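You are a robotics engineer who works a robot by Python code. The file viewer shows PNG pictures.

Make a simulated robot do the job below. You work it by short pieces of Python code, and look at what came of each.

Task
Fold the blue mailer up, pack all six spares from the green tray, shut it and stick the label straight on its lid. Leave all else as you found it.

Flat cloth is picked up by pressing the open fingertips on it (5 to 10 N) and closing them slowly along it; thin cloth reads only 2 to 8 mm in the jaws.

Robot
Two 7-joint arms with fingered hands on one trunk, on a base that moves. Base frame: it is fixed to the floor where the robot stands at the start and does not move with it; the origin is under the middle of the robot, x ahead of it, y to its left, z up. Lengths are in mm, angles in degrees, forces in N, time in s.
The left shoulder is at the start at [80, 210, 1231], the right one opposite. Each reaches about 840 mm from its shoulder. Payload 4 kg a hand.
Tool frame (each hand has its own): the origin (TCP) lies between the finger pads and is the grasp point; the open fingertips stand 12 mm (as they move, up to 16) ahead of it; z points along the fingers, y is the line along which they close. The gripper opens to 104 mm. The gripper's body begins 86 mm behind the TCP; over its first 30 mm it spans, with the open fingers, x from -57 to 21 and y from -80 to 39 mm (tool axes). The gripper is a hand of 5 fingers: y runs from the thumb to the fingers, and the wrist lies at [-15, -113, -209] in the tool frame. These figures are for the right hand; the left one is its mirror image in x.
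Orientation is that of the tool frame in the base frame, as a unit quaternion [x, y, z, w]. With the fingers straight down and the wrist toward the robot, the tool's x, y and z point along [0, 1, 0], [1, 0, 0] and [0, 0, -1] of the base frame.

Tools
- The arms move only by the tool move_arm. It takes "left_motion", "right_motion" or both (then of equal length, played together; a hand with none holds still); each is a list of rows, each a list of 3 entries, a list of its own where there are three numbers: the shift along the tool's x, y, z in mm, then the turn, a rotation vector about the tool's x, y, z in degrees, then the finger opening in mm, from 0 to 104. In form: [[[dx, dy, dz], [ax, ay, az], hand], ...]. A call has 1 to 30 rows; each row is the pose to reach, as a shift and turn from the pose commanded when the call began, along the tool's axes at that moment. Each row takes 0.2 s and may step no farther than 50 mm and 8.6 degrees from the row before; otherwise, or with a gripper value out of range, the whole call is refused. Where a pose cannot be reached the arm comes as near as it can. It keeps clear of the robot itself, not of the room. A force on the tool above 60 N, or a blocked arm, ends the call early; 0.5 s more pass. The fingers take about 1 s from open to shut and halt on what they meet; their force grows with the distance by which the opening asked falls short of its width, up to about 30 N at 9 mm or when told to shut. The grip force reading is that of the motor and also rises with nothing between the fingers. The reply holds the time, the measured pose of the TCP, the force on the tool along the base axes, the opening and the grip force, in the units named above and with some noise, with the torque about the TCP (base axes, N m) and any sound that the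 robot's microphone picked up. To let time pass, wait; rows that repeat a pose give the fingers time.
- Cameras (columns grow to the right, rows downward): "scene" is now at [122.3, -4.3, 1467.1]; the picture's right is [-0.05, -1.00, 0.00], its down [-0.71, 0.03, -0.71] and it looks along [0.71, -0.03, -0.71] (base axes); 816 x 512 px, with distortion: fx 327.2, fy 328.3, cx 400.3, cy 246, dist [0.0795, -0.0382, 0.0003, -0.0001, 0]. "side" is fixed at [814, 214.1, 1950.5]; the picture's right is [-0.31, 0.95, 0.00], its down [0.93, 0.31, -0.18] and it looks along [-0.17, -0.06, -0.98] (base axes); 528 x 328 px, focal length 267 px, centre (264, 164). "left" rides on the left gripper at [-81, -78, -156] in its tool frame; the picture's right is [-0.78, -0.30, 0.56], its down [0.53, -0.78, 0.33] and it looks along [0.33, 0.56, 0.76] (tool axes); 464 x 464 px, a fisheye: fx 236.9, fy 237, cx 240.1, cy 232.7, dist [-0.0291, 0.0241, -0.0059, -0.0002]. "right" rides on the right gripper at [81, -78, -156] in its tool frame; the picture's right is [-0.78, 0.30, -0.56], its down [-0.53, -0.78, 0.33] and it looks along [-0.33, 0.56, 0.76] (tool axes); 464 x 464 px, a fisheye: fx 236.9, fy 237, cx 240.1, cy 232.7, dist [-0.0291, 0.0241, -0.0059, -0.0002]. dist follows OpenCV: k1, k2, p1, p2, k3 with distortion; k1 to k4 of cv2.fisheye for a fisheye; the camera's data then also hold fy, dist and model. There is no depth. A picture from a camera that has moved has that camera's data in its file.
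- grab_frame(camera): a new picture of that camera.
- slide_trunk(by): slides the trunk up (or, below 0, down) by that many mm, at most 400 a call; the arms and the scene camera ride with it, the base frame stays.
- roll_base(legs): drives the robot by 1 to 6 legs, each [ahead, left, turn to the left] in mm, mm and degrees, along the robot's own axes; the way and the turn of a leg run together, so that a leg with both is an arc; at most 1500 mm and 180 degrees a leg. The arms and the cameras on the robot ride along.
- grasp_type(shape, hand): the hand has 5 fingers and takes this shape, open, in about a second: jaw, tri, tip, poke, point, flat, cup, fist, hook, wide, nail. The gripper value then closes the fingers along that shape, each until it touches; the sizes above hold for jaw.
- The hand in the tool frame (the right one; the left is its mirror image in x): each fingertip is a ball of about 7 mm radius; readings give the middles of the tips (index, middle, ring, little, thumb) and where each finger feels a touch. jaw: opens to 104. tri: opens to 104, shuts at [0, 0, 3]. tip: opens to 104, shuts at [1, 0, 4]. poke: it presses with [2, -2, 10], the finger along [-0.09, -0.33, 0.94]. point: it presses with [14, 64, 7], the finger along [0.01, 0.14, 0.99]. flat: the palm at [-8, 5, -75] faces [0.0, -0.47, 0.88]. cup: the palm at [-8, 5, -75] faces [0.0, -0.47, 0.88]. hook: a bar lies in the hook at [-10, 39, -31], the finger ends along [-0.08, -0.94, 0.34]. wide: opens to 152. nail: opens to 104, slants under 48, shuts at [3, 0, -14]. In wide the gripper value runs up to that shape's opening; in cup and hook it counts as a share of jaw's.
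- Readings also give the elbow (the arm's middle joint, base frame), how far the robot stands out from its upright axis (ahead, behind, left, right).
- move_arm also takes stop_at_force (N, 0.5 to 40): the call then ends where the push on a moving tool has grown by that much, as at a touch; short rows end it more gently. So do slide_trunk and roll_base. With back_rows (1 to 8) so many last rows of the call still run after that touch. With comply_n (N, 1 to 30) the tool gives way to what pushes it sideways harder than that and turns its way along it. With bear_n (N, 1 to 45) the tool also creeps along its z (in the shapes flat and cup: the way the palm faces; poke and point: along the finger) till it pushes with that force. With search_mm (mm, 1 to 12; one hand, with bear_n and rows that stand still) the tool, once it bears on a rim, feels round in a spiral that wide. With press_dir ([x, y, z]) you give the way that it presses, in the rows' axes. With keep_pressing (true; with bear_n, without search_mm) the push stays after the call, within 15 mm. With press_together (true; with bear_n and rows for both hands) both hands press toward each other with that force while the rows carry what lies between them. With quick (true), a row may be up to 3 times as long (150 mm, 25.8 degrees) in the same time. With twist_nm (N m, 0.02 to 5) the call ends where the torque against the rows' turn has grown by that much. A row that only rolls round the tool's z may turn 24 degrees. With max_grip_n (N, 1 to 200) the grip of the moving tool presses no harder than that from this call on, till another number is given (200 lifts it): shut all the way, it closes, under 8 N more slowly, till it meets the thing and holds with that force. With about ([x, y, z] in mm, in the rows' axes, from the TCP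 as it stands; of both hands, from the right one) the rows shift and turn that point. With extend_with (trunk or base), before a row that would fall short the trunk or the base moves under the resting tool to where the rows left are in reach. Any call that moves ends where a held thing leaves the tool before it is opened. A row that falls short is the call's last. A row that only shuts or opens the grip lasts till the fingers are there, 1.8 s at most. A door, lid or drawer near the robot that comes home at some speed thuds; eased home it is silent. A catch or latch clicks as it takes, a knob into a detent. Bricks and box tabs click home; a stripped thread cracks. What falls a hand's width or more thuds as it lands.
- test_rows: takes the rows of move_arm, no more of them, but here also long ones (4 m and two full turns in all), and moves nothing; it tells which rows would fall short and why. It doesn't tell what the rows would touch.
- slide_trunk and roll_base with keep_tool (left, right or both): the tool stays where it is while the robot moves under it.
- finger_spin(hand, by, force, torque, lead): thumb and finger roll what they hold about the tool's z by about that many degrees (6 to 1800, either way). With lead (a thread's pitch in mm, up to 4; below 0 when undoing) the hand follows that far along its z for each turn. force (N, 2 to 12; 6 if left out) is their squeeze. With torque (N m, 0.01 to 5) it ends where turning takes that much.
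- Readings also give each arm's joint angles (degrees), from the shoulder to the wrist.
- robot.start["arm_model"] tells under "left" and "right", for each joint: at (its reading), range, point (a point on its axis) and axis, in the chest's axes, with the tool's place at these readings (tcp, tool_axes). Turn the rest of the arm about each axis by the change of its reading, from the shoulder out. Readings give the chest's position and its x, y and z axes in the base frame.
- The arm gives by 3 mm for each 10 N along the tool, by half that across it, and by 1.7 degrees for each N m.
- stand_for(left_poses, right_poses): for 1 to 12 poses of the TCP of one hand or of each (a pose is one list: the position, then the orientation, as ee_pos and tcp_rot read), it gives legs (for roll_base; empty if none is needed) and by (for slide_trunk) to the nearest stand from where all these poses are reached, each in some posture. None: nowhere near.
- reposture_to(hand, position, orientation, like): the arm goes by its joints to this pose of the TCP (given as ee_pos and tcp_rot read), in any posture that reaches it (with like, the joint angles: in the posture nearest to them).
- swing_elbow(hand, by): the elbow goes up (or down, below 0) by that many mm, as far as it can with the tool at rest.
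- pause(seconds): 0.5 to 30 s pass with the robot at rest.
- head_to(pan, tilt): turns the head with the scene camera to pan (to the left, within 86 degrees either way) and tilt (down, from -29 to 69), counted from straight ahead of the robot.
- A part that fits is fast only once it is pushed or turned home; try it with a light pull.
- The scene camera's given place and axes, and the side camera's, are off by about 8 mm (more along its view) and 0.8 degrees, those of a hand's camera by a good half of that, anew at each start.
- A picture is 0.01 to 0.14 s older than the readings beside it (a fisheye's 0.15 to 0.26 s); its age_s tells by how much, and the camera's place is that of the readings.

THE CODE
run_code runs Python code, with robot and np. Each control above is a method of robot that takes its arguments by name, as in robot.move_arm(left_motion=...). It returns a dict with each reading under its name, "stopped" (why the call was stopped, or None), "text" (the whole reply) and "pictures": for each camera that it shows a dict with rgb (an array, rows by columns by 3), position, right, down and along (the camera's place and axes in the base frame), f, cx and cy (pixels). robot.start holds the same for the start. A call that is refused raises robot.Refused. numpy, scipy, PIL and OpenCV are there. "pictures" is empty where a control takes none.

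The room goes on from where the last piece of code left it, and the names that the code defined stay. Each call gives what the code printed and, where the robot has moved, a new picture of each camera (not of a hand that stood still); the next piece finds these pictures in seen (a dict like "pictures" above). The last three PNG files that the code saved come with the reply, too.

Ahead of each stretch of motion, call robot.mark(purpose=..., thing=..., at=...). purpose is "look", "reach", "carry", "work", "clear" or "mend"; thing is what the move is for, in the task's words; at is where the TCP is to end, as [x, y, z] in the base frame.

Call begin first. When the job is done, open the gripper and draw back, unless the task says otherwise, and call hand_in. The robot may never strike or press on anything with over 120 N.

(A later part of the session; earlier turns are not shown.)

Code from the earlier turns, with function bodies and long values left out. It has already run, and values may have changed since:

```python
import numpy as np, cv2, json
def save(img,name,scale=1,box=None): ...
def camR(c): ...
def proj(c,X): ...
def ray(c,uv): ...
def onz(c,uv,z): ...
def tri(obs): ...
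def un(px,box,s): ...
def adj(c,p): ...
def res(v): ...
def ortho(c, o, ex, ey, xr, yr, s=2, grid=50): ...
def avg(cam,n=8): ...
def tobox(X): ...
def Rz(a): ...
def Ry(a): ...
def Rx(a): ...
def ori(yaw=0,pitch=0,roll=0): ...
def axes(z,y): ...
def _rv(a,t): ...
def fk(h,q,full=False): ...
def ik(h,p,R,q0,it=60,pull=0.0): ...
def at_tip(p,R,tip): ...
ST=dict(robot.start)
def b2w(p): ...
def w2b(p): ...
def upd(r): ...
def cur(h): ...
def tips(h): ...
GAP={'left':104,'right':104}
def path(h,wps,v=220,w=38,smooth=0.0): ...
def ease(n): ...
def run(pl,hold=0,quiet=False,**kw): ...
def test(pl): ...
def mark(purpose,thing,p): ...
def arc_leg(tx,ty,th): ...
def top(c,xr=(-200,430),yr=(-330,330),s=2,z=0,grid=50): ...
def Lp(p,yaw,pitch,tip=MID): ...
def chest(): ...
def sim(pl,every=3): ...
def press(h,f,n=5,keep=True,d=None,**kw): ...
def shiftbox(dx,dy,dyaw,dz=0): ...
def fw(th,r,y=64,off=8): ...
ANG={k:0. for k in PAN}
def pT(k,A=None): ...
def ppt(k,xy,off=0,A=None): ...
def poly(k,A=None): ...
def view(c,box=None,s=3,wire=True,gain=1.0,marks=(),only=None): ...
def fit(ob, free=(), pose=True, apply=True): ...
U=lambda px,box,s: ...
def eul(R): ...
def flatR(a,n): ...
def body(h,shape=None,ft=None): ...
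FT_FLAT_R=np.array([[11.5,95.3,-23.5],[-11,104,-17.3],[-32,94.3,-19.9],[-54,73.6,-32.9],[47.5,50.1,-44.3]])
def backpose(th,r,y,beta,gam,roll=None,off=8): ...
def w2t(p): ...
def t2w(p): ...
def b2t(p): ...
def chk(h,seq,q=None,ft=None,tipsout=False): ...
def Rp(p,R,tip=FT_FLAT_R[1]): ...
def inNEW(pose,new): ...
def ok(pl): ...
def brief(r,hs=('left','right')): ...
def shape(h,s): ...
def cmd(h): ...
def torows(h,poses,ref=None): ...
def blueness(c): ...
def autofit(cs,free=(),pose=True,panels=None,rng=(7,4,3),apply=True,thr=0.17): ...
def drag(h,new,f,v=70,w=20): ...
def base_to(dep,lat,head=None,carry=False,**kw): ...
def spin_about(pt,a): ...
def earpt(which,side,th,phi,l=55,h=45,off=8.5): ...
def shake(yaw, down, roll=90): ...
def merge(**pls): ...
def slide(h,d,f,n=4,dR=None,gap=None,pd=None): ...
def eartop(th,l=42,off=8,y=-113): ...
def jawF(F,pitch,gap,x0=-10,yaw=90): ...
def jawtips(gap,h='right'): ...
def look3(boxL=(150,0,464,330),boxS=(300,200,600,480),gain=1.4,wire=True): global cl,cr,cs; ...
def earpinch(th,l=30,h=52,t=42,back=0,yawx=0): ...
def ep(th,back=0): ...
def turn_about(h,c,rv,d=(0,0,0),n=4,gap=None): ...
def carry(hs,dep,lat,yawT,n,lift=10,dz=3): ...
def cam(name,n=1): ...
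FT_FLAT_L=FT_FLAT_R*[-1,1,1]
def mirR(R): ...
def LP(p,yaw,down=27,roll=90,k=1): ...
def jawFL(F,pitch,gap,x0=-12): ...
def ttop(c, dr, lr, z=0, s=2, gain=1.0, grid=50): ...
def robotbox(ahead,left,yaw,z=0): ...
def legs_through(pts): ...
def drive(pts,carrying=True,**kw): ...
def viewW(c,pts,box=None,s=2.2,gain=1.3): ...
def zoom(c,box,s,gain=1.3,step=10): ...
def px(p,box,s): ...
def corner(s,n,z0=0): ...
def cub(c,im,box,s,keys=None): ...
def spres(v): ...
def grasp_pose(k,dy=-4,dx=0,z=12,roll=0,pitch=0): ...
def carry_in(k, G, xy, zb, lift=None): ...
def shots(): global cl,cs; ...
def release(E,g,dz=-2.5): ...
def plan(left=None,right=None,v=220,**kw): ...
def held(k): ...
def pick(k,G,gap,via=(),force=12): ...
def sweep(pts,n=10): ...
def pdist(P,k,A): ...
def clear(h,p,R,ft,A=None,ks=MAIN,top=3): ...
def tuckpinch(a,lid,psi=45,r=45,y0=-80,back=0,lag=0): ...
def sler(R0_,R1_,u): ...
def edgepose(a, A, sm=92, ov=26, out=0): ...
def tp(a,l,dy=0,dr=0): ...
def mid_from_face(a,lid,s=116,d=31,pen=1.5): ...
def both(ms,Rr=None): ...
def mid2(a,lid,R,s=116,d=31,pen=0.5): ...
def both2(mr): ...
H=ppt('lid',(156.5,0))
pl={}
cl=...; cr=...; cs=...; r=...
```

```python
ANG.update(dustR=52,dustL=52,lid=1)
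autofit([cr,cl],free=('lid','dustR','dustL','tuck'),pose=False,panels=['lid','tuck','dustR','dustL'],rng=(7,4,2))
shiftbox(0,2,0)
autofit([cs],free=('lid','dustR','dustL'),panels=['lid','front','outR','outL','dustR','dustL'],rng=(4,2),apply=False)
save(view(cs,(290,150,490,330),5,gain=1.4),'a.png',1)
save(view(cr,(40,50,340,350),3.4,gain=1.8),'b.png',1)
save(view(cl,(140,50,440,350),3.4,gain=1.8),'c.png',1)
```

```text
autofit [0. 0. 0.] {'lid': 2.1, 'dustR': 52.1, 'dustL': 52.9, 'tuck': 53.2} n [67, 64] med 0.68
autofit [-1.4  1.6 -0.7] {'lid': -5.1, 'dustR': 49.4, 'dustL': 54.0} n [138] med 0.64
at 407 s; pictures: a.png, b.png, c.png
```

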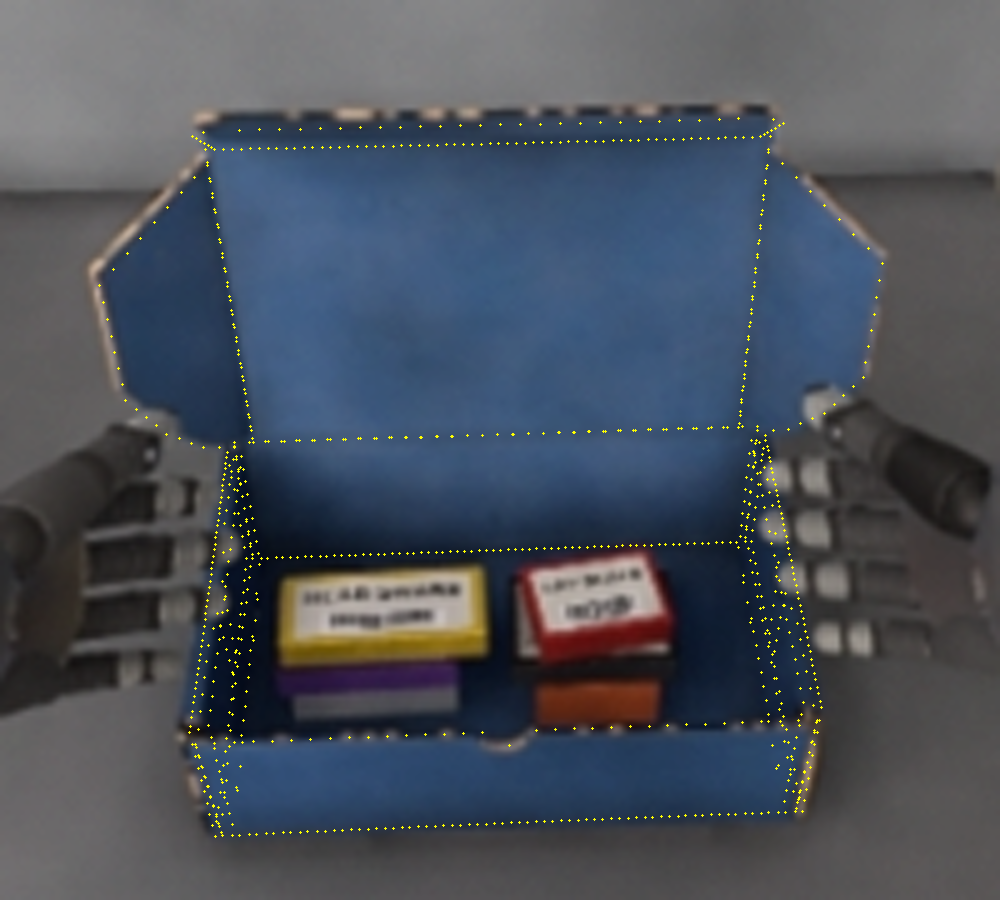

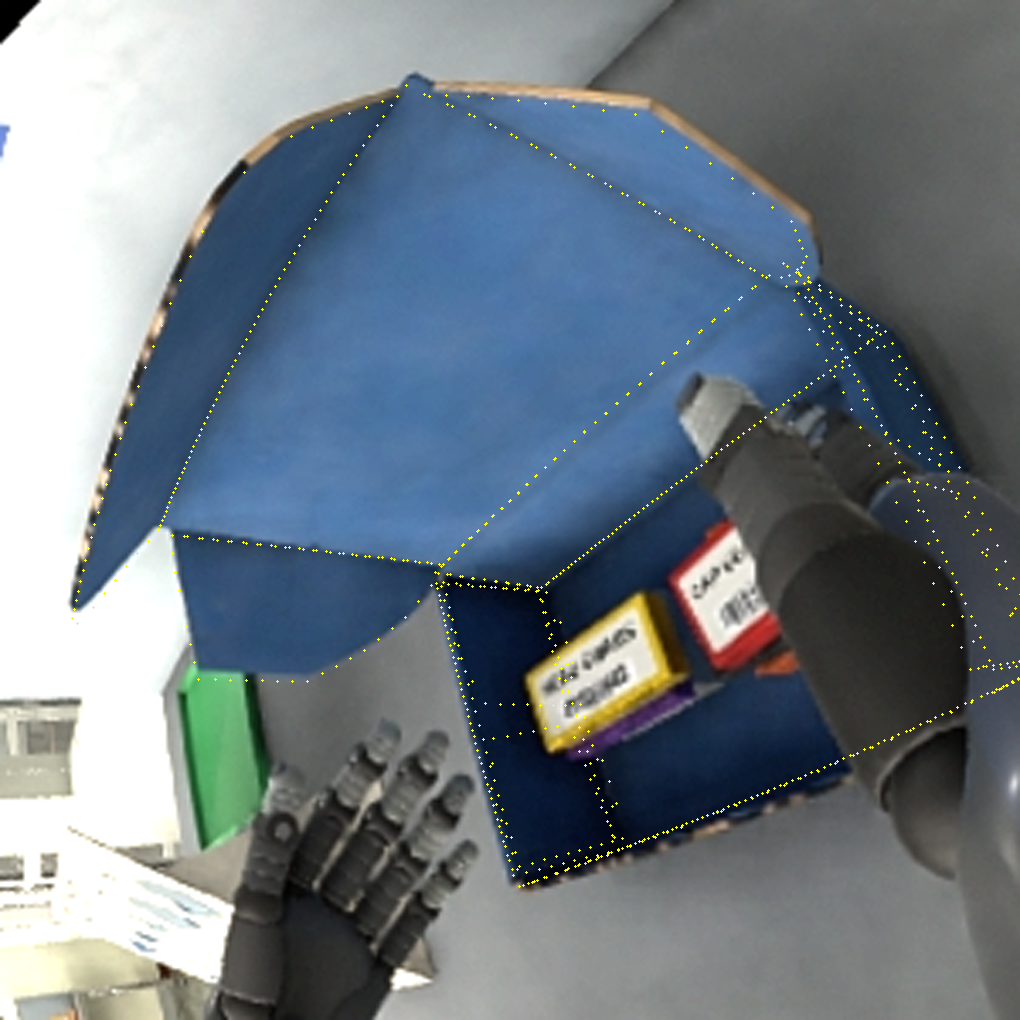

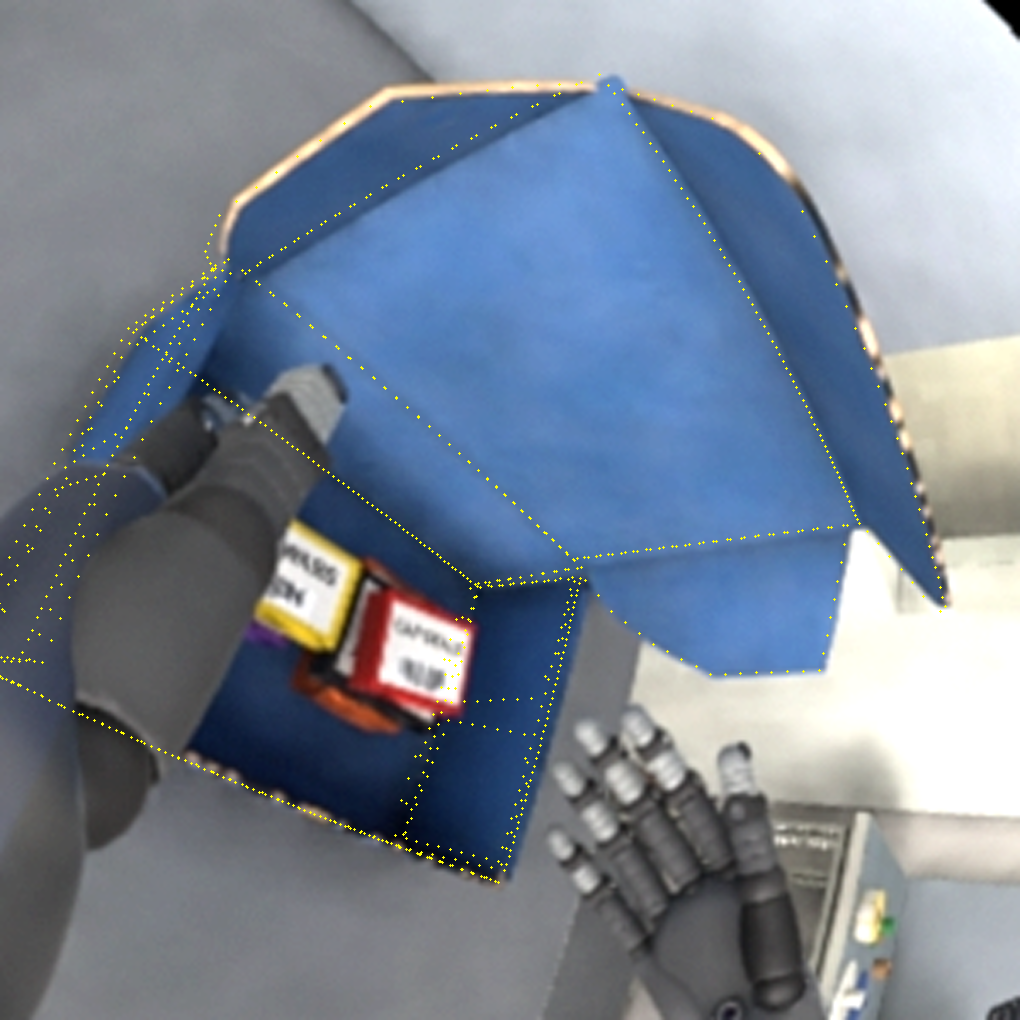

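```python
shiftbox(0,-2,0); ANG.update(lid=1,tuck=53)
def corner(yaw,rollout,pitch,lid,a=94,s=112,d=38,dy=0,gap=None,pen=0):
    # right hand; orientation defined for an upright lid, then turned with the lid
    A=dict(ANG,lid=lid,dustR=a,dustL=a); Rl,tl=pT('lid',A); Ru=pT('lid',dict(ANG,lid=4))[0]
    R=Rl@Ru.T@Ry(-pitch)@Rx(rollout)@ori(yaw,0,0)
    T=ppt('dustR',(156.5+s,-116-d),-(8.5-pen),A)
    if gap is None:
        for gap in np.arange(20,104,.5):
            ft=jawtips(gap); P=T+(ft[:4]-ft[4])@R.T; L=(P-tl)@Rl
            if L[:,2].max()<=-8.5: break
    ft=jawtips(gap); p=T-R@ft[4]+[0,dy,0]; L=(p+ft@R.T-tl)@Rl-[156.5,0,0]
    return p,R,gap,A,L
cp,Ac=chest(); sh=w2b(cp+Ac@np.array([77,-210,0.])); print(sh)
for yaw in (30,40,50):
  for ro in (15,30,45):
    for pi in (0,15):
        p,R,g,A,L=corner(yaw,ro,pi,2)
        wr=p+R@np.array([-15,-113,-209.]); 
        B=body('right',ft=jawtips(g)); keep=[b for b in B if not(b[2] in('index','middle','ring','little','thumb') and np.min(np.linalg.norm(jawtips(g)-b[0],axis=1))<1)]
        P=np.array([p+R@b[0] for b in keep]); rr=np.array([b[1] for b in keep]); res=[]
        for k in ('lid','tuck','dustR'):
            dd_=pdist(P,k,A)-rr; i=dd_.argmin(); res.append((int(dd_[i]),k,keep[i][2]))
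        p2,R2,_,A2,_=corner(yaw,ro,pi,51); wr2=p2+R2@np.array([-15,-113,-209.])
        print(yaw,ro,pi,'gap',g,'wr',wr.round(0),int(np.linalg.norm(wr-sh)),'wr2',wr2.round(0),res,'tips',L[:3].round(0).tolist())
```

```text
[-532.3 -202.9  376.9]
30 15 0 gap 43.0 wr [  -6. -229.  381.] 526 wr2 [-205. -229.  206.] [(0, 'lid', 'index'), (0, 'tuck', 'index'), (0, 'dustR', 'thumb')] tips [[120.0, -89.0, -9.0], [116.0, -103.0, -17.0], [116.0, -117.0, -26.0]]
30 15 15 gap 47.5 wr [ -52. -228.  360.] 480 wr2 [-220. -228.  157.] [(-5, 'lid', 'index'), (-2, 'tuck', 'index'), (0, 'dustR', 'thumb')] tips [[133.0, -86.0, -9.0], [132.0, -100.0, -18.0], [134.0, -115.0, -27.0]]
30 30 0 gap 43.0 wr [  -8. -275.  347.] 530 wr2 [-180. -275.  182.] [(0, 'lid', 'index'), (0, 'tuck', 'index'), (5, 'dustR', 'index')] tips [[128.0, -92.0, -9.0], [121.0, -104.0, -17.0], [117.0, -118.0, -26.0]]
30 30 15 gap 50.5 wr [ -44. -273.  327.] 496 wr2 [-189. -273.  143.] [(-5, 'lid', 'index'), (-5, 'tuck', 'index'), (6, 'dustR', 'thumb')] tips [[143.0, -88.0, -9.0], [138.0, -101.0, -19.0], [137.0, -115.0, -29.0]]
30 45 0 gap 43.0 wr [  -9. -310.  302.] 539 wr2 [-147. -310.  152.] [(0, 'lid', 'index'), (3, 'tuck', 'index'), (1, 'dustR', 'index')] tips [[135.0, -97.0, -9.0], [125.0, -107.0, -17.0], [118.0, -120.0, -26.0]]
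30 45 15 gap 53.5 wr [ -32. -308.  285.] 519 wr2 [-150. -308.  123.] [(-1, 'lid', 'index'), (-1, 'tuck', 'index'), (7, 'dustR', 'middle')] tips [[153.0, -93.0, -9.0], [145.0, -103.0, -20.0], [140.0, -116.0, -30.0]]
40 15 0 gap 51.5 wr [   7. -237.  378.] 540 wr2 [-194. -237.  215.] [(-1, 'lid', 'index'), (-1, 'tuck', 'index'), (0, 'dustR', 'thumb')] tips [[123.0, -76.0, -9.0], [119.0, -88.0, -20.0], [120.0, -101.0, -31.0]]
40 15 15 gap 58.0 wr [ -38. -235.  361.] 495 wr2 [-211. -235.  169.] [(-6, 'lid', 'index'), (-4, 'tuck', 'index'), (0, 'dustR', 'thumb')] tips [[137.0, -72.0, -9.0], [136.0, -84.0, -20.0], [140.0, -97.0, -31.0]]
40 30 0 gap 51.5 wr [   6. -282.  342.] 545 wr2 [-168. -282.  190.] [(-1, 'lid', 'index'), (1, 'tuck', 'index'), (5, 'dustR', 'thumb')] tips [[135.0, -80.0, -9.0], [128.0, -91.0, -20.0], [125.0, -104.0, -31.0]]
40 30 15 gap 63.0 wr [ -28. -278.  328.] 511 wr2 [-180. -278.  155.] [(0, 'lid', 'index'), (-1, 'tuck', 'index'), (5, 'dustR', 'thumb')] tips [[152.0, -74.0, -9.0], [148.0, -85.0, -21.0], [149.0, -97.0, -33.0]]
40 45 0 gap 51.5 wr [   4. -316.  296.] 554 wr2 [-134. -316.  158.] [(-1, 'lid', 'index'), (-1, 'tuck', 'index'), (8, 'dustR', 'index')] tips [[145.0, -88.0, -9.0], [135.0, -97.0, -20.0], [130.0, -108.0, -31.0]]
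40 45 15 gap 68.0 wr [ -16. -312.  285.] 535 wr2 [-139. -312.  135.] [(9, 'lid', 'index'), (7, 'tuck', 'index'), (9, 'dustR', 'thumb')] tips [[166.0, -80.0, -9.0], [160.0, -89.0, -22.0], [157.0, -100.0, -34.0]]
50 15 0 gap 65.5 wr [  23. -239.  377.] 556 wr2 [-183. -239.  226.] [(-2, 'lid', 'index'), (-2, 'tuck', 'index'), (-1, 'dustR', 'thumb')] tips [[128.0, -58.0, -9.0], [125.0, -69.0, -22.0], [126.0, -79.0, -35.0]]
50 15 15 gap 75.5 wr [ -22. -236.  365.] 511 wr2 [-203. -236.  184.] [(-7, 'lid', 'index'), (-7, 'tuck', 'index'), (-2, 'dustR', 'thumb')] tips [[143.0, -51.0, -9.0], [143.0, -61.0, -22.0], [148.0, -72.0, -35.0]]
50 30 0 gap 65.5 wr [  22. -284.  340.] 561 wr2 [-156. -284.  201.] [(-2, 'lid', 'index'), (-2, 'tuck', 'index'), (4, 'dustR', 'thumb')] tips [[144.0, -65.0, -9.0], [138.0, -74.0, -22.0], [136.0, -84.0, -35.0]]
50 30 15 gap 84.5 wr [ -11. -277.  332.] 528 wr2 [-171. -277.  170.] [(10, 'lid', 'index'), (7, 'tuck', 'index'), (3, 'dustR', 'thumb')] tips [[165.0, -52.0, -9.0], [163.0, -61.0, -23.0], [165.0, -72.0, -36.0]]
50 45 0 gap 65.5 wr [  20. -317.  293.] 570 wr2 [-121. -317.  169.] [(3, 'lid', 'index'), (3, 'tuck', 'index'), (9, 'dustR', 'thumb')] tips [[158.0, -75.0, -9.0], [149.0, -82.0, -22.0], [145.0, -92.0, -35.0]]
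50 45 15 gap 93.5 wr [   1. -309.  291.] 551 wr2 [-132. -309.  153.] [(28, 'lid', 'middle'), (22, 'tuck', 'index'), (7, 'dustR', 'thumb')] tips [[188.0, -60.0, -9.0], [183.0, -67.0, -23.0], [182.0, -77.0, -38.0]]
at 407 s; pictures: none, as the robot has not moved
```

```python
CY,CR,CP=35,25,-5
pF,RF_,gF,AF,L=corner(CY,CR,CP,3,s=108,d=38); print(pF.round(1),gF,L.round(0))
def mir(x): return (x[0]*[1,-1,1],mirR(x[1]))+tuple(x[2:])
Rl,_=pT('lid',ANG); dd=Rl[:,2]
p1,R1,_,_,_=corner(CY,CR,CP,1,s=108,d=38,gap=gF)
pc,Rc=cur('right')
WR=[((-25,-135,235),sler(Rc,R1,.45),70),((45,-160,240),sler(Rc,R1,.85),gF+8),(p1+[0,-50,14]-dd*7,R1,gF),(p1+[0,-36,0]-dd*5,R1,gF,110)]
g0=dict(GAP); GAP['right']=GAP['left']=104.
pl=plan(right=WR,left=[(np.array(w[0],float)*[1,-1,1],mirR(w[1]))+tuple(w[2:]) for w in WR],w=40)
for i,(p,R,g) in enumerate(pl['right']): print(i,p.round(0),round(g),clear('right',p,R,jawtips(g),top=2), (pl['left'][i][0]+pl['left'][i][1]@np.array([15,-113,-209.])).round(0))
for u in (0,.25,.5,.75,1):
    kn=np.array([[8,32,-70],[-11,32,-70],[-29,32,-70],[-46,32,-70],[10,-22,-85.]]); a=jawtips(104)-kn; b=FT_FLAT_R-kn; d=a*u+b*(1-u); d=d/np.linalg.norm(d,axis=1)[:,None]*(np.linalg.norm(b,axis=1)*(1-u)+np.linalg.norm(a,axis=1)*u)[:,None]
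    print(u,clear('right',pc,Rc,kn+d))
seq=[x[:2] for x in pl['right'][::3]]+[corner(CY,CR,CP,l,s=108,d=38,gap=gF)[:2] for l in (3,25,52,62)]
chk('right',seq,ft=jawtips(gF)); chk('left',[mir(x) for x in seq],ft=jawtips(gF,'left'))
for l in (3,25,52,62):
    p,R,_,A,_=corner(CY,CR,CP,l,s=108,d=38,gap=gF); print(l,p.round(0),clear('right',p,R,jawtips(gF),A,top=5))
print('card corner in box frame',[w2b(t2w(q)).round(0) for q in [(125,710,0),(323,710,0),(224,710,262)]])
```

```text
[  75.7 -106.9  191.1] 45.5 [[ 120.  -86.   -9.]
 [ 113.  -98.  -18.]
 [ 110. -111.  -28.]
 [ 118. -129.  -37.]
 [ 108. -122.   39.]]
0 [-76. -81. 174.] 100 [(31, 'inR', 'little'), (32, 'outR', 'little')] [-191.  264.  281.]
1 [-66. -92. 186.] 94 [(48, 'outR', 'little'), (49, 'inR', 'little')] [-175.  276.  296.]
2 [ -54. -104.  200.] 87 [(46, 'dustR', 'index'), (70, 'outR', 'little')] [-155.  289.  315.]
3 [ -42. -117.  214.] 80 [(35, 'dustR', 'index'), (68, 'tuck', 'index')] [-135.  302.  334.]
4 [ -30. -129.  227.] 73 [(25, 'dustR', 'ring'), (52, 'tuck', 'index')] [-116.  312.  352.]
5 [ -16. -138.  235.] 68 [(9, 'dustR', 'ring'), (40, 'tuck', 'index')] [-96. 320. 366.]
6 [   0. -144.  237.] 64 [(-5, 'dustR', 'ring'), (31, 'tuck', 'index')] [-74. 323. 375.]
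7 [  16. -150.  238.] 60 [(3, 'dustR', 'middle'), (24, 'tuck', 'index')] [-53. 326. 383.]
8 [  33. -155.  238.] 56 [(8, 'dustR', 'middle'), (20, 'tuck', 'index')] [-33. 327. 390.]
9 [  53. -158.  230.] 52 [(6, 'dustR', 'index'), (17, 'lid', 'index')] [-10. 324. 389.]
10 [  74. -156.  213.] 47 [(3, 'dustR', 'thumb'), (10, 'lid', 'index')] [ 12. 317. 377.]
11 [  86. -150.  198.] 46 [(8, 'dustR', 'thumb'), (10, 'lid', 'index')] [ 24. 308. 365.]
12 [  85. -143.  191.] 46 [(2, 'dustR', 'thumb'), (5, 'lid', 'index')] [ 23. 301. 358.]
0 [(6, 'outR', 'little'), (8, 'inR', 'ring'), (21, 'front', 'little')]
0.25 [(10, 'inR', 'little'), (10, 'outR', 'little'), (22, 'front', 'little')]
0.5 [(13, 'inR', 'little'), (15, 'outR', 'little'), (23, 'front', 'little')]
0.75 [(18, 'inR', 'little'), (20, 'outR', 'little'), (25, 'front', 'little')]
1 [(23, 'inR', 'little'), (26, 'outR', 'little'), (28, 'front', 'little')]
0 [39, 30, -39, 99, 58, -76, 72] err 0 0 elb [-434. -300.  110.] wr [-190. -262.  280.] low 120 little
1 [41, 49, -43, 86, 72, -76, 51] err 0 0 elb [-380. -357.  169.] wr [-135. -301.  334.] low 168 little
2 [38, 64, -46, 68, 84, -75, 23] err 0 0 elb [-335. -379.  235.] wr [ -75. -324.  375.] low 204 little
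3 [29, 75, -46, 46, 88, -76, -9] err 0 0 elb [-291. -356.  285.] wr [ -10. -325.  389.] low 210 ring
4 [21, 76, -45, 33, 86, -72, -26] err 0 0 elb [-270. -321.  292.] wr [  23. -301.  358.] low 175 ring
5 [21, 72, -45, 43, 82, -69, -20] err 0 0 elb [-276. -319.  272.] wr [   8. -265.  356.] low 175 thumb
6 [34, 52, -47, 75, 74, -55, -25] err 0 0 elb [-353. -346.  183.] wr [ -91. -265.  306.] low 153 thumb
7 [44, 26, -47, 88, 82, -41, -67] err 0 0 elb [-459. -296.  101.] wr [-177. -265.  201.] low 110 thumb
8 [42, 17, -41, 86, 95, -42, -94] err 0 0 elb [-487. -262.   86.] wr [-194. -265.  153.] low 91 thumb
0 [-8, 25, 20, 100, 40, -91, 60] err 0 0 elb [-419.  194.   98.] wr [-190.  262.  280.] low 120 little
1 [11, 40, 2, 88, 48, -95, 42] err 0 0 elb [-353.  249.  133.] wr [-135.  301.  334.] low 168 little
2 [24, 55, -18, 71, 62, -89, 21] err 0 0 elb [-313.  317.  191.] wr [-75. 324. 375.] low 204 little
3 [25, 69, -30, 50, 72, -81, -7] err 0 0 elb [-279.  338.  256.] wr [-10. 325. 389.] low 210 ring
4 [20, 73, -35, 37, 76, -75, -24] err 0 0 elb [-264.  320.  272.] wr [ 23. 301. 358.] low 175 ring
5 [20, 69, -38, 46, 75, -71, -18] err 0 0 elb [-270.  318.  256.] wr [  8. 265. 356.] low 175 thumb
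6 [32, 49, -42, 77, 68, -58, -24] err 0 0 elb [-348.  341.  170.] wr [-91. 265. 306.] low 153 thumb
7 [41, 23, -43, 90, 78, -42, -66] err 0 0 elb [-457.  295.   95.] wr [-177.  265.  201.] low 110 thumb
8 [40, 15, -38, 88, 92, -41, -93] err 0 0 elb [-487.  266.   83.] wr [-194.  266.  153.] low 91 thumb
3 [  76. -107.  191.] [(-2, 'dustR', 'thumb'), (-1, 'lid', 'index'), (4, 'tuck', 'index'), (99, 'inR', 'thumb'), (100, 'outR', 'thumb')]
25 [  33. -107.  179.] [(-2, 'dustR', 'thumb'), (-1, 'lid', 'index'), (4, 'tuck', 'index'), (78, 'inR', 'thumb'), (78, 'outR', 'thumb')]
52 [  -8. -107.  143.] [(-2, 'dustR', 'thumb'), (-1, 'lid', 'index'), (4, 'tuck', 'index'), (34, 'inR', 'thumb'), (35, 'outR', 'thumb')]
62 [ -18. -107.  126.] [(-2, 'dustR', 'thumb'), (-1, 'lid', 'index'), (4, 'tuck', 'index'), (15, 'inR', 'thumb'), (16, 'outR', 'thumb')]
card corner in box frame [array([-138.,  378.,    0.]), array([ 60., 376.,   0.]), array([-39., 377., 262.])]
at 407 s; pictures: none, as the robot has not moved
```

```python
WR=[((-35,-158,232),sler(Rc,R1,.42),70),((35,-180,242),sler(Rc,R1,.85),gF+10),(p1+[0,-60,16]-dd*5,R1,gF),(p1+[0,-44,2]-dd*4,R1,gF,130),(p1+[0,-20,0]-dd*2,R1,gF,70),(pF,RF_,gF,60)]
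pl=plan(right=WR,left=[(np.array(w[0],float)*[1,-1,1],mirR(w[1]))+tuple(w[2:]) for w in WR],w=40,smooth=0.15)
for i,(p,R,g) in enumerate(pl['right']): print(i,p.round(0),round(g),clear('right',p,R,jawtips(g),top=2), (pl['left'][i][0]+pl['left'][i][1]@np.array([15,-113,-209.])).round(0))
print(ok(pl))
```

```text
0 [-76. -84. 174.] 100 [(31, 'inR', 'little'), (32, 'outR', 'little')] [-192.  266.  281.]
1 [-68. -99. 186.] 94 [(48, 'outR', 'little'), (50, 'inR', 'little')] [-177.  283.  296.]
2 [ -58. -117.  200.] 87 [(48, 'dustR', 'index'), (72, 'outR', 'little')] [-160.  302.  314.]
3 [ -48. -134.  214.] 80 [(37, 'dustR', 'index'), (79, 'tuck', 'index')] [-142.  319.  332.]
4 [ -38. -151.  226.] 72 [(30, 'dustR', 'index'), (68, 'tuck', 'index')] [-125.  335.  350.]
5 [ -25. -161.  233.] 68 [(20, 'dustR', 'middle'), (59, 'tuck', 'index')] [-106.  343.  363.]
6 [ -11. -166.  235.] 65 [(10, 'dustR', 'middle'), (51, 'tuck', 'index')] [-86. 346. 372.]
7 [   4. -170.  238.] 62 [(10, 'dustR', 'middle'), (45, 'tuck', 'index')] [-67. 347. 380.]
8 [  19. -175.  240.] 59 [(18, 'dustR', 'middle'), (41, 'tuck', 'index')] [-48. 348. 389.]
9 [  36. -177.  238.] 56 [(21, 'dustR', 'index'), (38, 'tuck', 'index')] [-28. 346. 394.]
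10 [  61. -173.  223.] 50 [(16, 'dustR', 'index'), (28, 'lid', 'index')] [ -1. 336. 386.]
11 [  80. -162.  204.] 46 [(13, 'dustR', 'thumb'), (17, 'lid', 'index')] [ 19. 321. 371.]
12 [  83. -146.  194.] 46 [(4, 'dustR', 'thumb'), (6, 'lid', 'index')] [ 22. 305. 361.]
13 [  82. -133.  192.] 46 [(-8, 'dustR', 'thumb'), (2, 'lid', 'index')] [ 21. 291. 359.]
14 [  80. -121.  191.] 46 [(-9, 'dustR', 'thumb'), (-1, 'lid', 'index')] [ 17. 279. 358.]
15 [  77. -112.  191.] 46 [(-3, 'lid', 'index'), (0, 'dustR', 'thumb')] [ 12. 270. 356.]
16 [  76. -107.  191.] 46 [(-5, 'lid', 'index'), (-1, 'tuck', 'index')] [  9. 265. 356.]
True
at 407 s; pictures: scene, side
```

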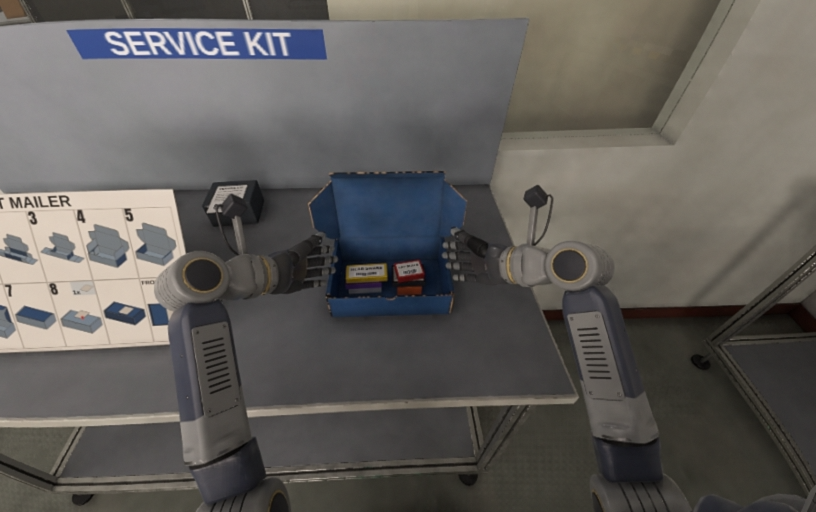

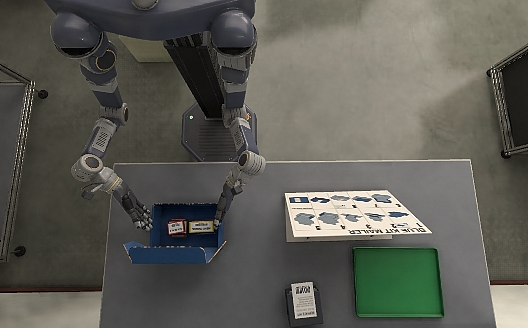

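```python
mark('mend','blue mailer (take the lid by its edges, thumbs on the dust flaps)',pF)
shape('right','jaw'); shape('left','jaw')
pl=plan(right=WR,left=[(np.array(w[0],float)*[1,-1,1],mirR(w[1]))+tuple(w[2:]) for w in WR],w=40,smooth=0.15)
r=run(pl,hold=2)
ANG.update(dustR=94,dustL=94,lid=3)
cs=cam('scene',4); cl=cam('left',2); cr=cam('right',2)
save(zoom(cs,(320,160,460,260),7.2,gain=1.5),'a.png',1)
save(view(cr,(60,100,360,400),3.4,gain=1.8),'b.png',1)
save(view(cl,(130,100,430,400),3.4,gain=1.8),'c.png',1)
def touches():
    Rl,tl=pT('lid',ANG)
    for h in ('right','left'):
        p,R=cur(h)
        for nm,t in zip('IMRLT',r.get(h+'_touch') or []):
            if t is not None:
                P=p+R@np.array(t,float); L=Rl.T@(P-tl); print(h,nm,P.round(1),'s',round(L[0]-156.5,1),'y',round(L[1],1),'d',round(L[2],1))
touches()
def flapref(c):
    for a in (85,90,95,100):
        A=dict(ANG,dustR=a,dustL=a)
        print(a,[proj(c,b2w(ppt(k,xy,0,A))[None]).round(1).tolist() for k,xy in [('dustL',(309,116)),('dustL',(287,182)),('dustL',(228,182)),('dustR',(309,-116)),('dustR',(287,-182)),('dustR',(228,-182))]])
flapref(cs)
```

```text
t 413.0 stopped: None
  left p [ 77.1 104.9 189.2] eul [-32.   9. -24.] F [0.7 2.3 0.6] ('meanF', array([0.2, 1.9, 0.7])) gap 39.9 grip 2.0 q [4, 64, 5, 47, 40, -85, -26]
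  right p [  75.8 -108.1  191.2] eul [32.  9. 24.] F [-0.  -2.8 -1.2] ('meanF', array([ 0.2, -2.3, -0.3])) gap 45.7 grip 0.2 q [19, 70, -37, 44, 76, -72, -20]
  | left_touch: [[-8.8, 24.4, 4.9], -, -, -, [-3.1, -23.2, 5.2]]
  | right_touch: [-, -, -, -, [4.2, -27.6, 5.7]]
right T [  49.9 -117.1  183.5] s 107.5 y -117.1 d 38.2
left I [ 92.4  83.6 192. ] s 116.8 y 83.6 d -4.1
left T [ 55.5 112.5 182.3] s 106.4 y 112.5 d 32.6
85 [[[331.5, 182.3]], [[326.8, 211.0]], [[331.2, 233.7]], [[444.6, 179.6]], [[451.3, 207.6]], [[448.1, 230.2]]]
90 [[[331.5, 182.3]], [[329.8, 211.0]], [[334.0, 233.7]], [[444.6, 179.6]], [[448.4, 207.7]], [[445.4, 230.3]]]
95 [[[331.5, 182.3]], [[332.9, 210.8]], [[336.9, 233.6]], [[444.6, 179.6]], [[445.5, 207.7]], [[442.6, 230.3]]]
100 [[[331.5, 182.3]], [[335.9, 210.5]], [[339.7, 233.3]], [[444.6, 179.6]], [[442.5, 207.6]], [[439.9, 230.2]]]
at 413 s; pictures: scene, right, left, side, a.png, b.png, c.png
```

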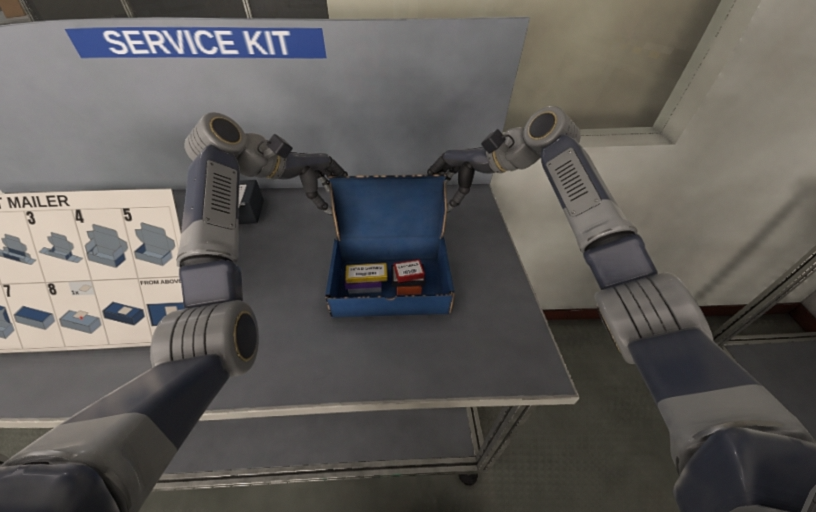

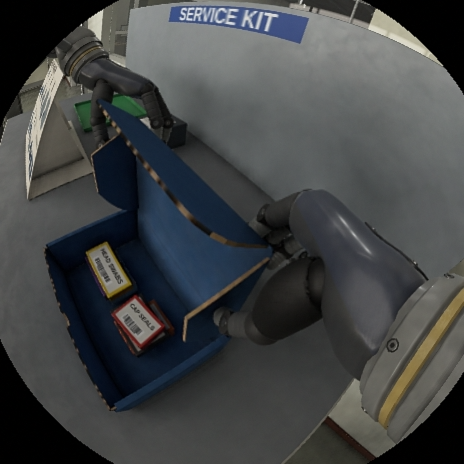

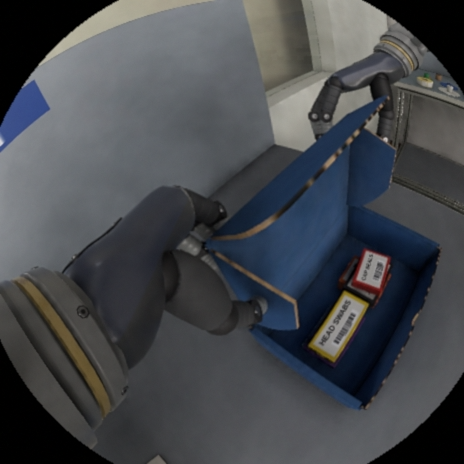

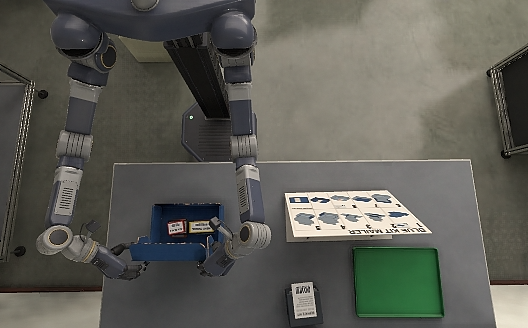

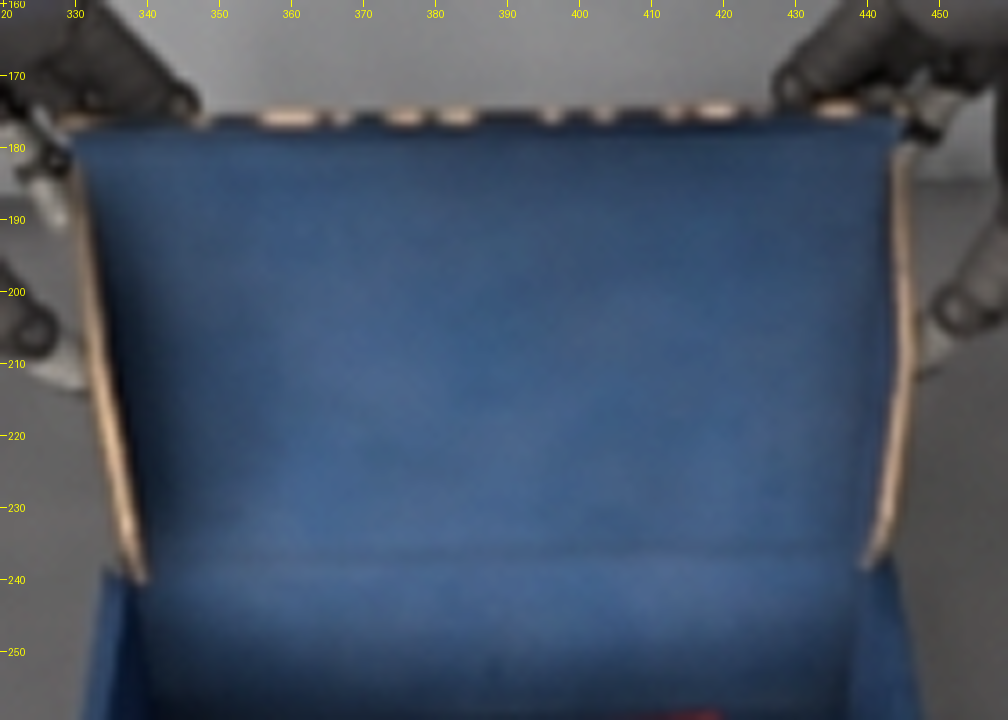

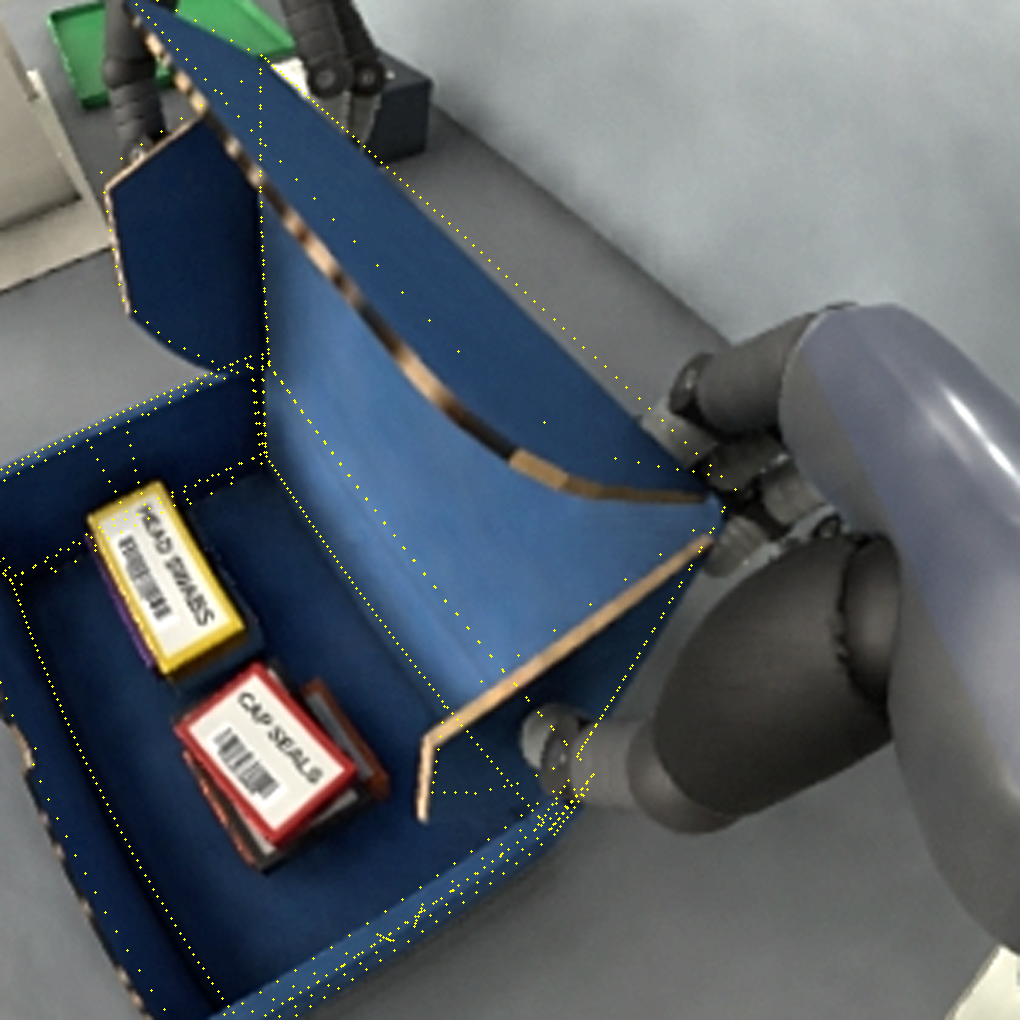

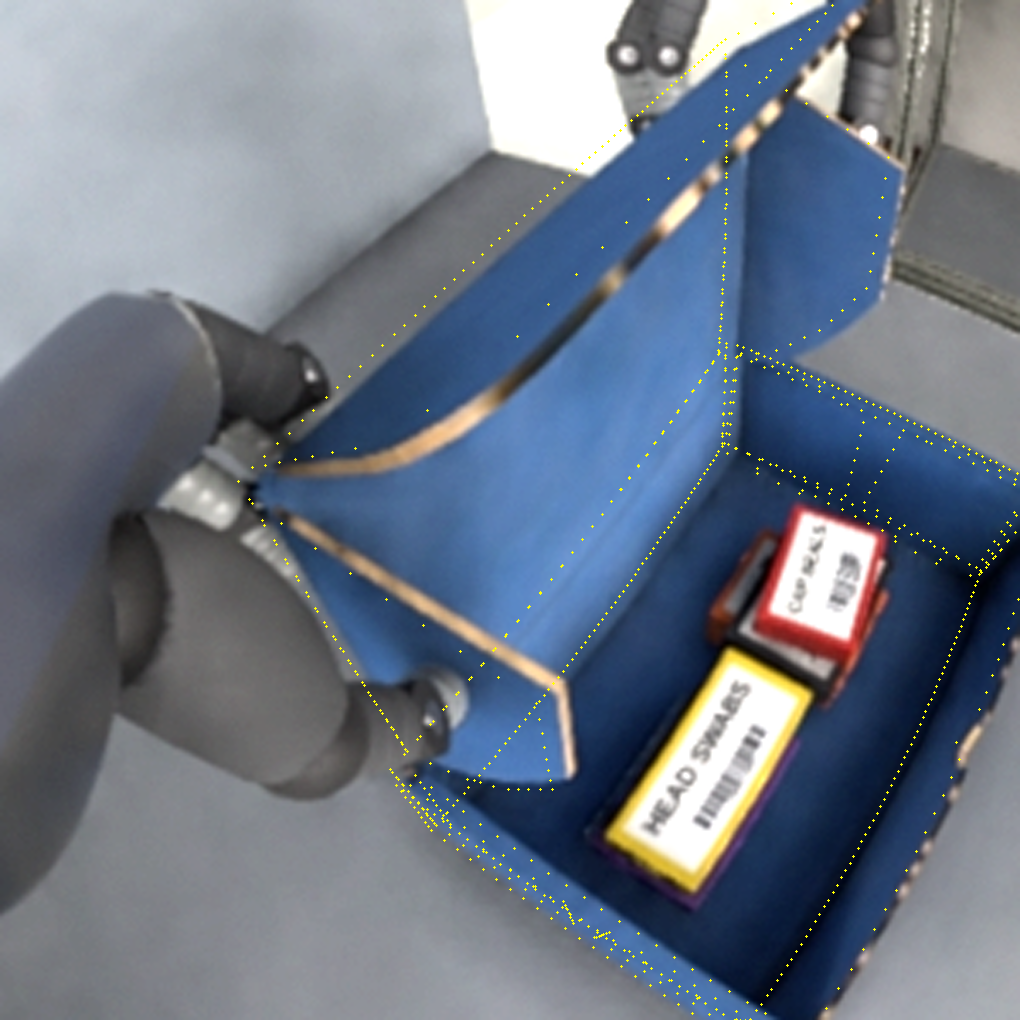

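```python
ANG.update(lid=3.5,dustR=95,dustL=97)
H=ppt('lid',(156.5,0))
def swing(da,n,hs=('right','left'),rot=1.0):
    out={}
    for h in hs:
        pc,Rc=cmd(h); out[h]=[(H+Ry(-da*u)@(pc-H),Ry(-da*u)@Rc,GAP[h]) for u in ease(n)]
    return out
pl=swing(38,6)
print(ok(pl))
mark('work','blue mailer (lower the lid)',swing(54,2)['right'][-1][0])
r=run(pl,hold=0)
ANG.update(lid=41.5); touches()
cs=cam('scene',2); cl=cam('left',2); cr=cam('right',2)
save(view(cr,(60,100,360,400),3.4,gain=1.8),'b.png',1)
save(view(cl,(130,100,430,400),3.4,gain=1.8),'c.png',1)
```

```text
True
t 414.9 stopped: None
  right p [   4.7 -108.7  160.2] eul [43. 40. -1.] F [-0.5 -2.   1. ]  gap 46.2 grip 0.0 q [36, 33, -39, 88, 69, -50, -46]
  left p [  8.6 106.8 161. ] eul [-43.  40.   1.] F [-0.8  1.9  2.4]  gap 42.8 grip 0.8 q [1, 27, 10, 89, 55, -64, -54]
  | left_touch: [[-8.5, 23.0, 3.6], -, -, -, [-2.1, -26.4, 5.2]]
  | right_touch: [-, -, -, -, [5.7, -26.2, 6.5]]
right T [ -10.7 -115.4  138.3] s 109.1 y -115.4 d 38.6
left I [ 17.6  87.1 173. ] s 119.3 y 87.1 d -5.0
left T [ -5.2 116.7 140. ] s 107.0 y 116.7 d 33.1
at 415 s; pictures: scene, right, left, side, b.png, c.png
```

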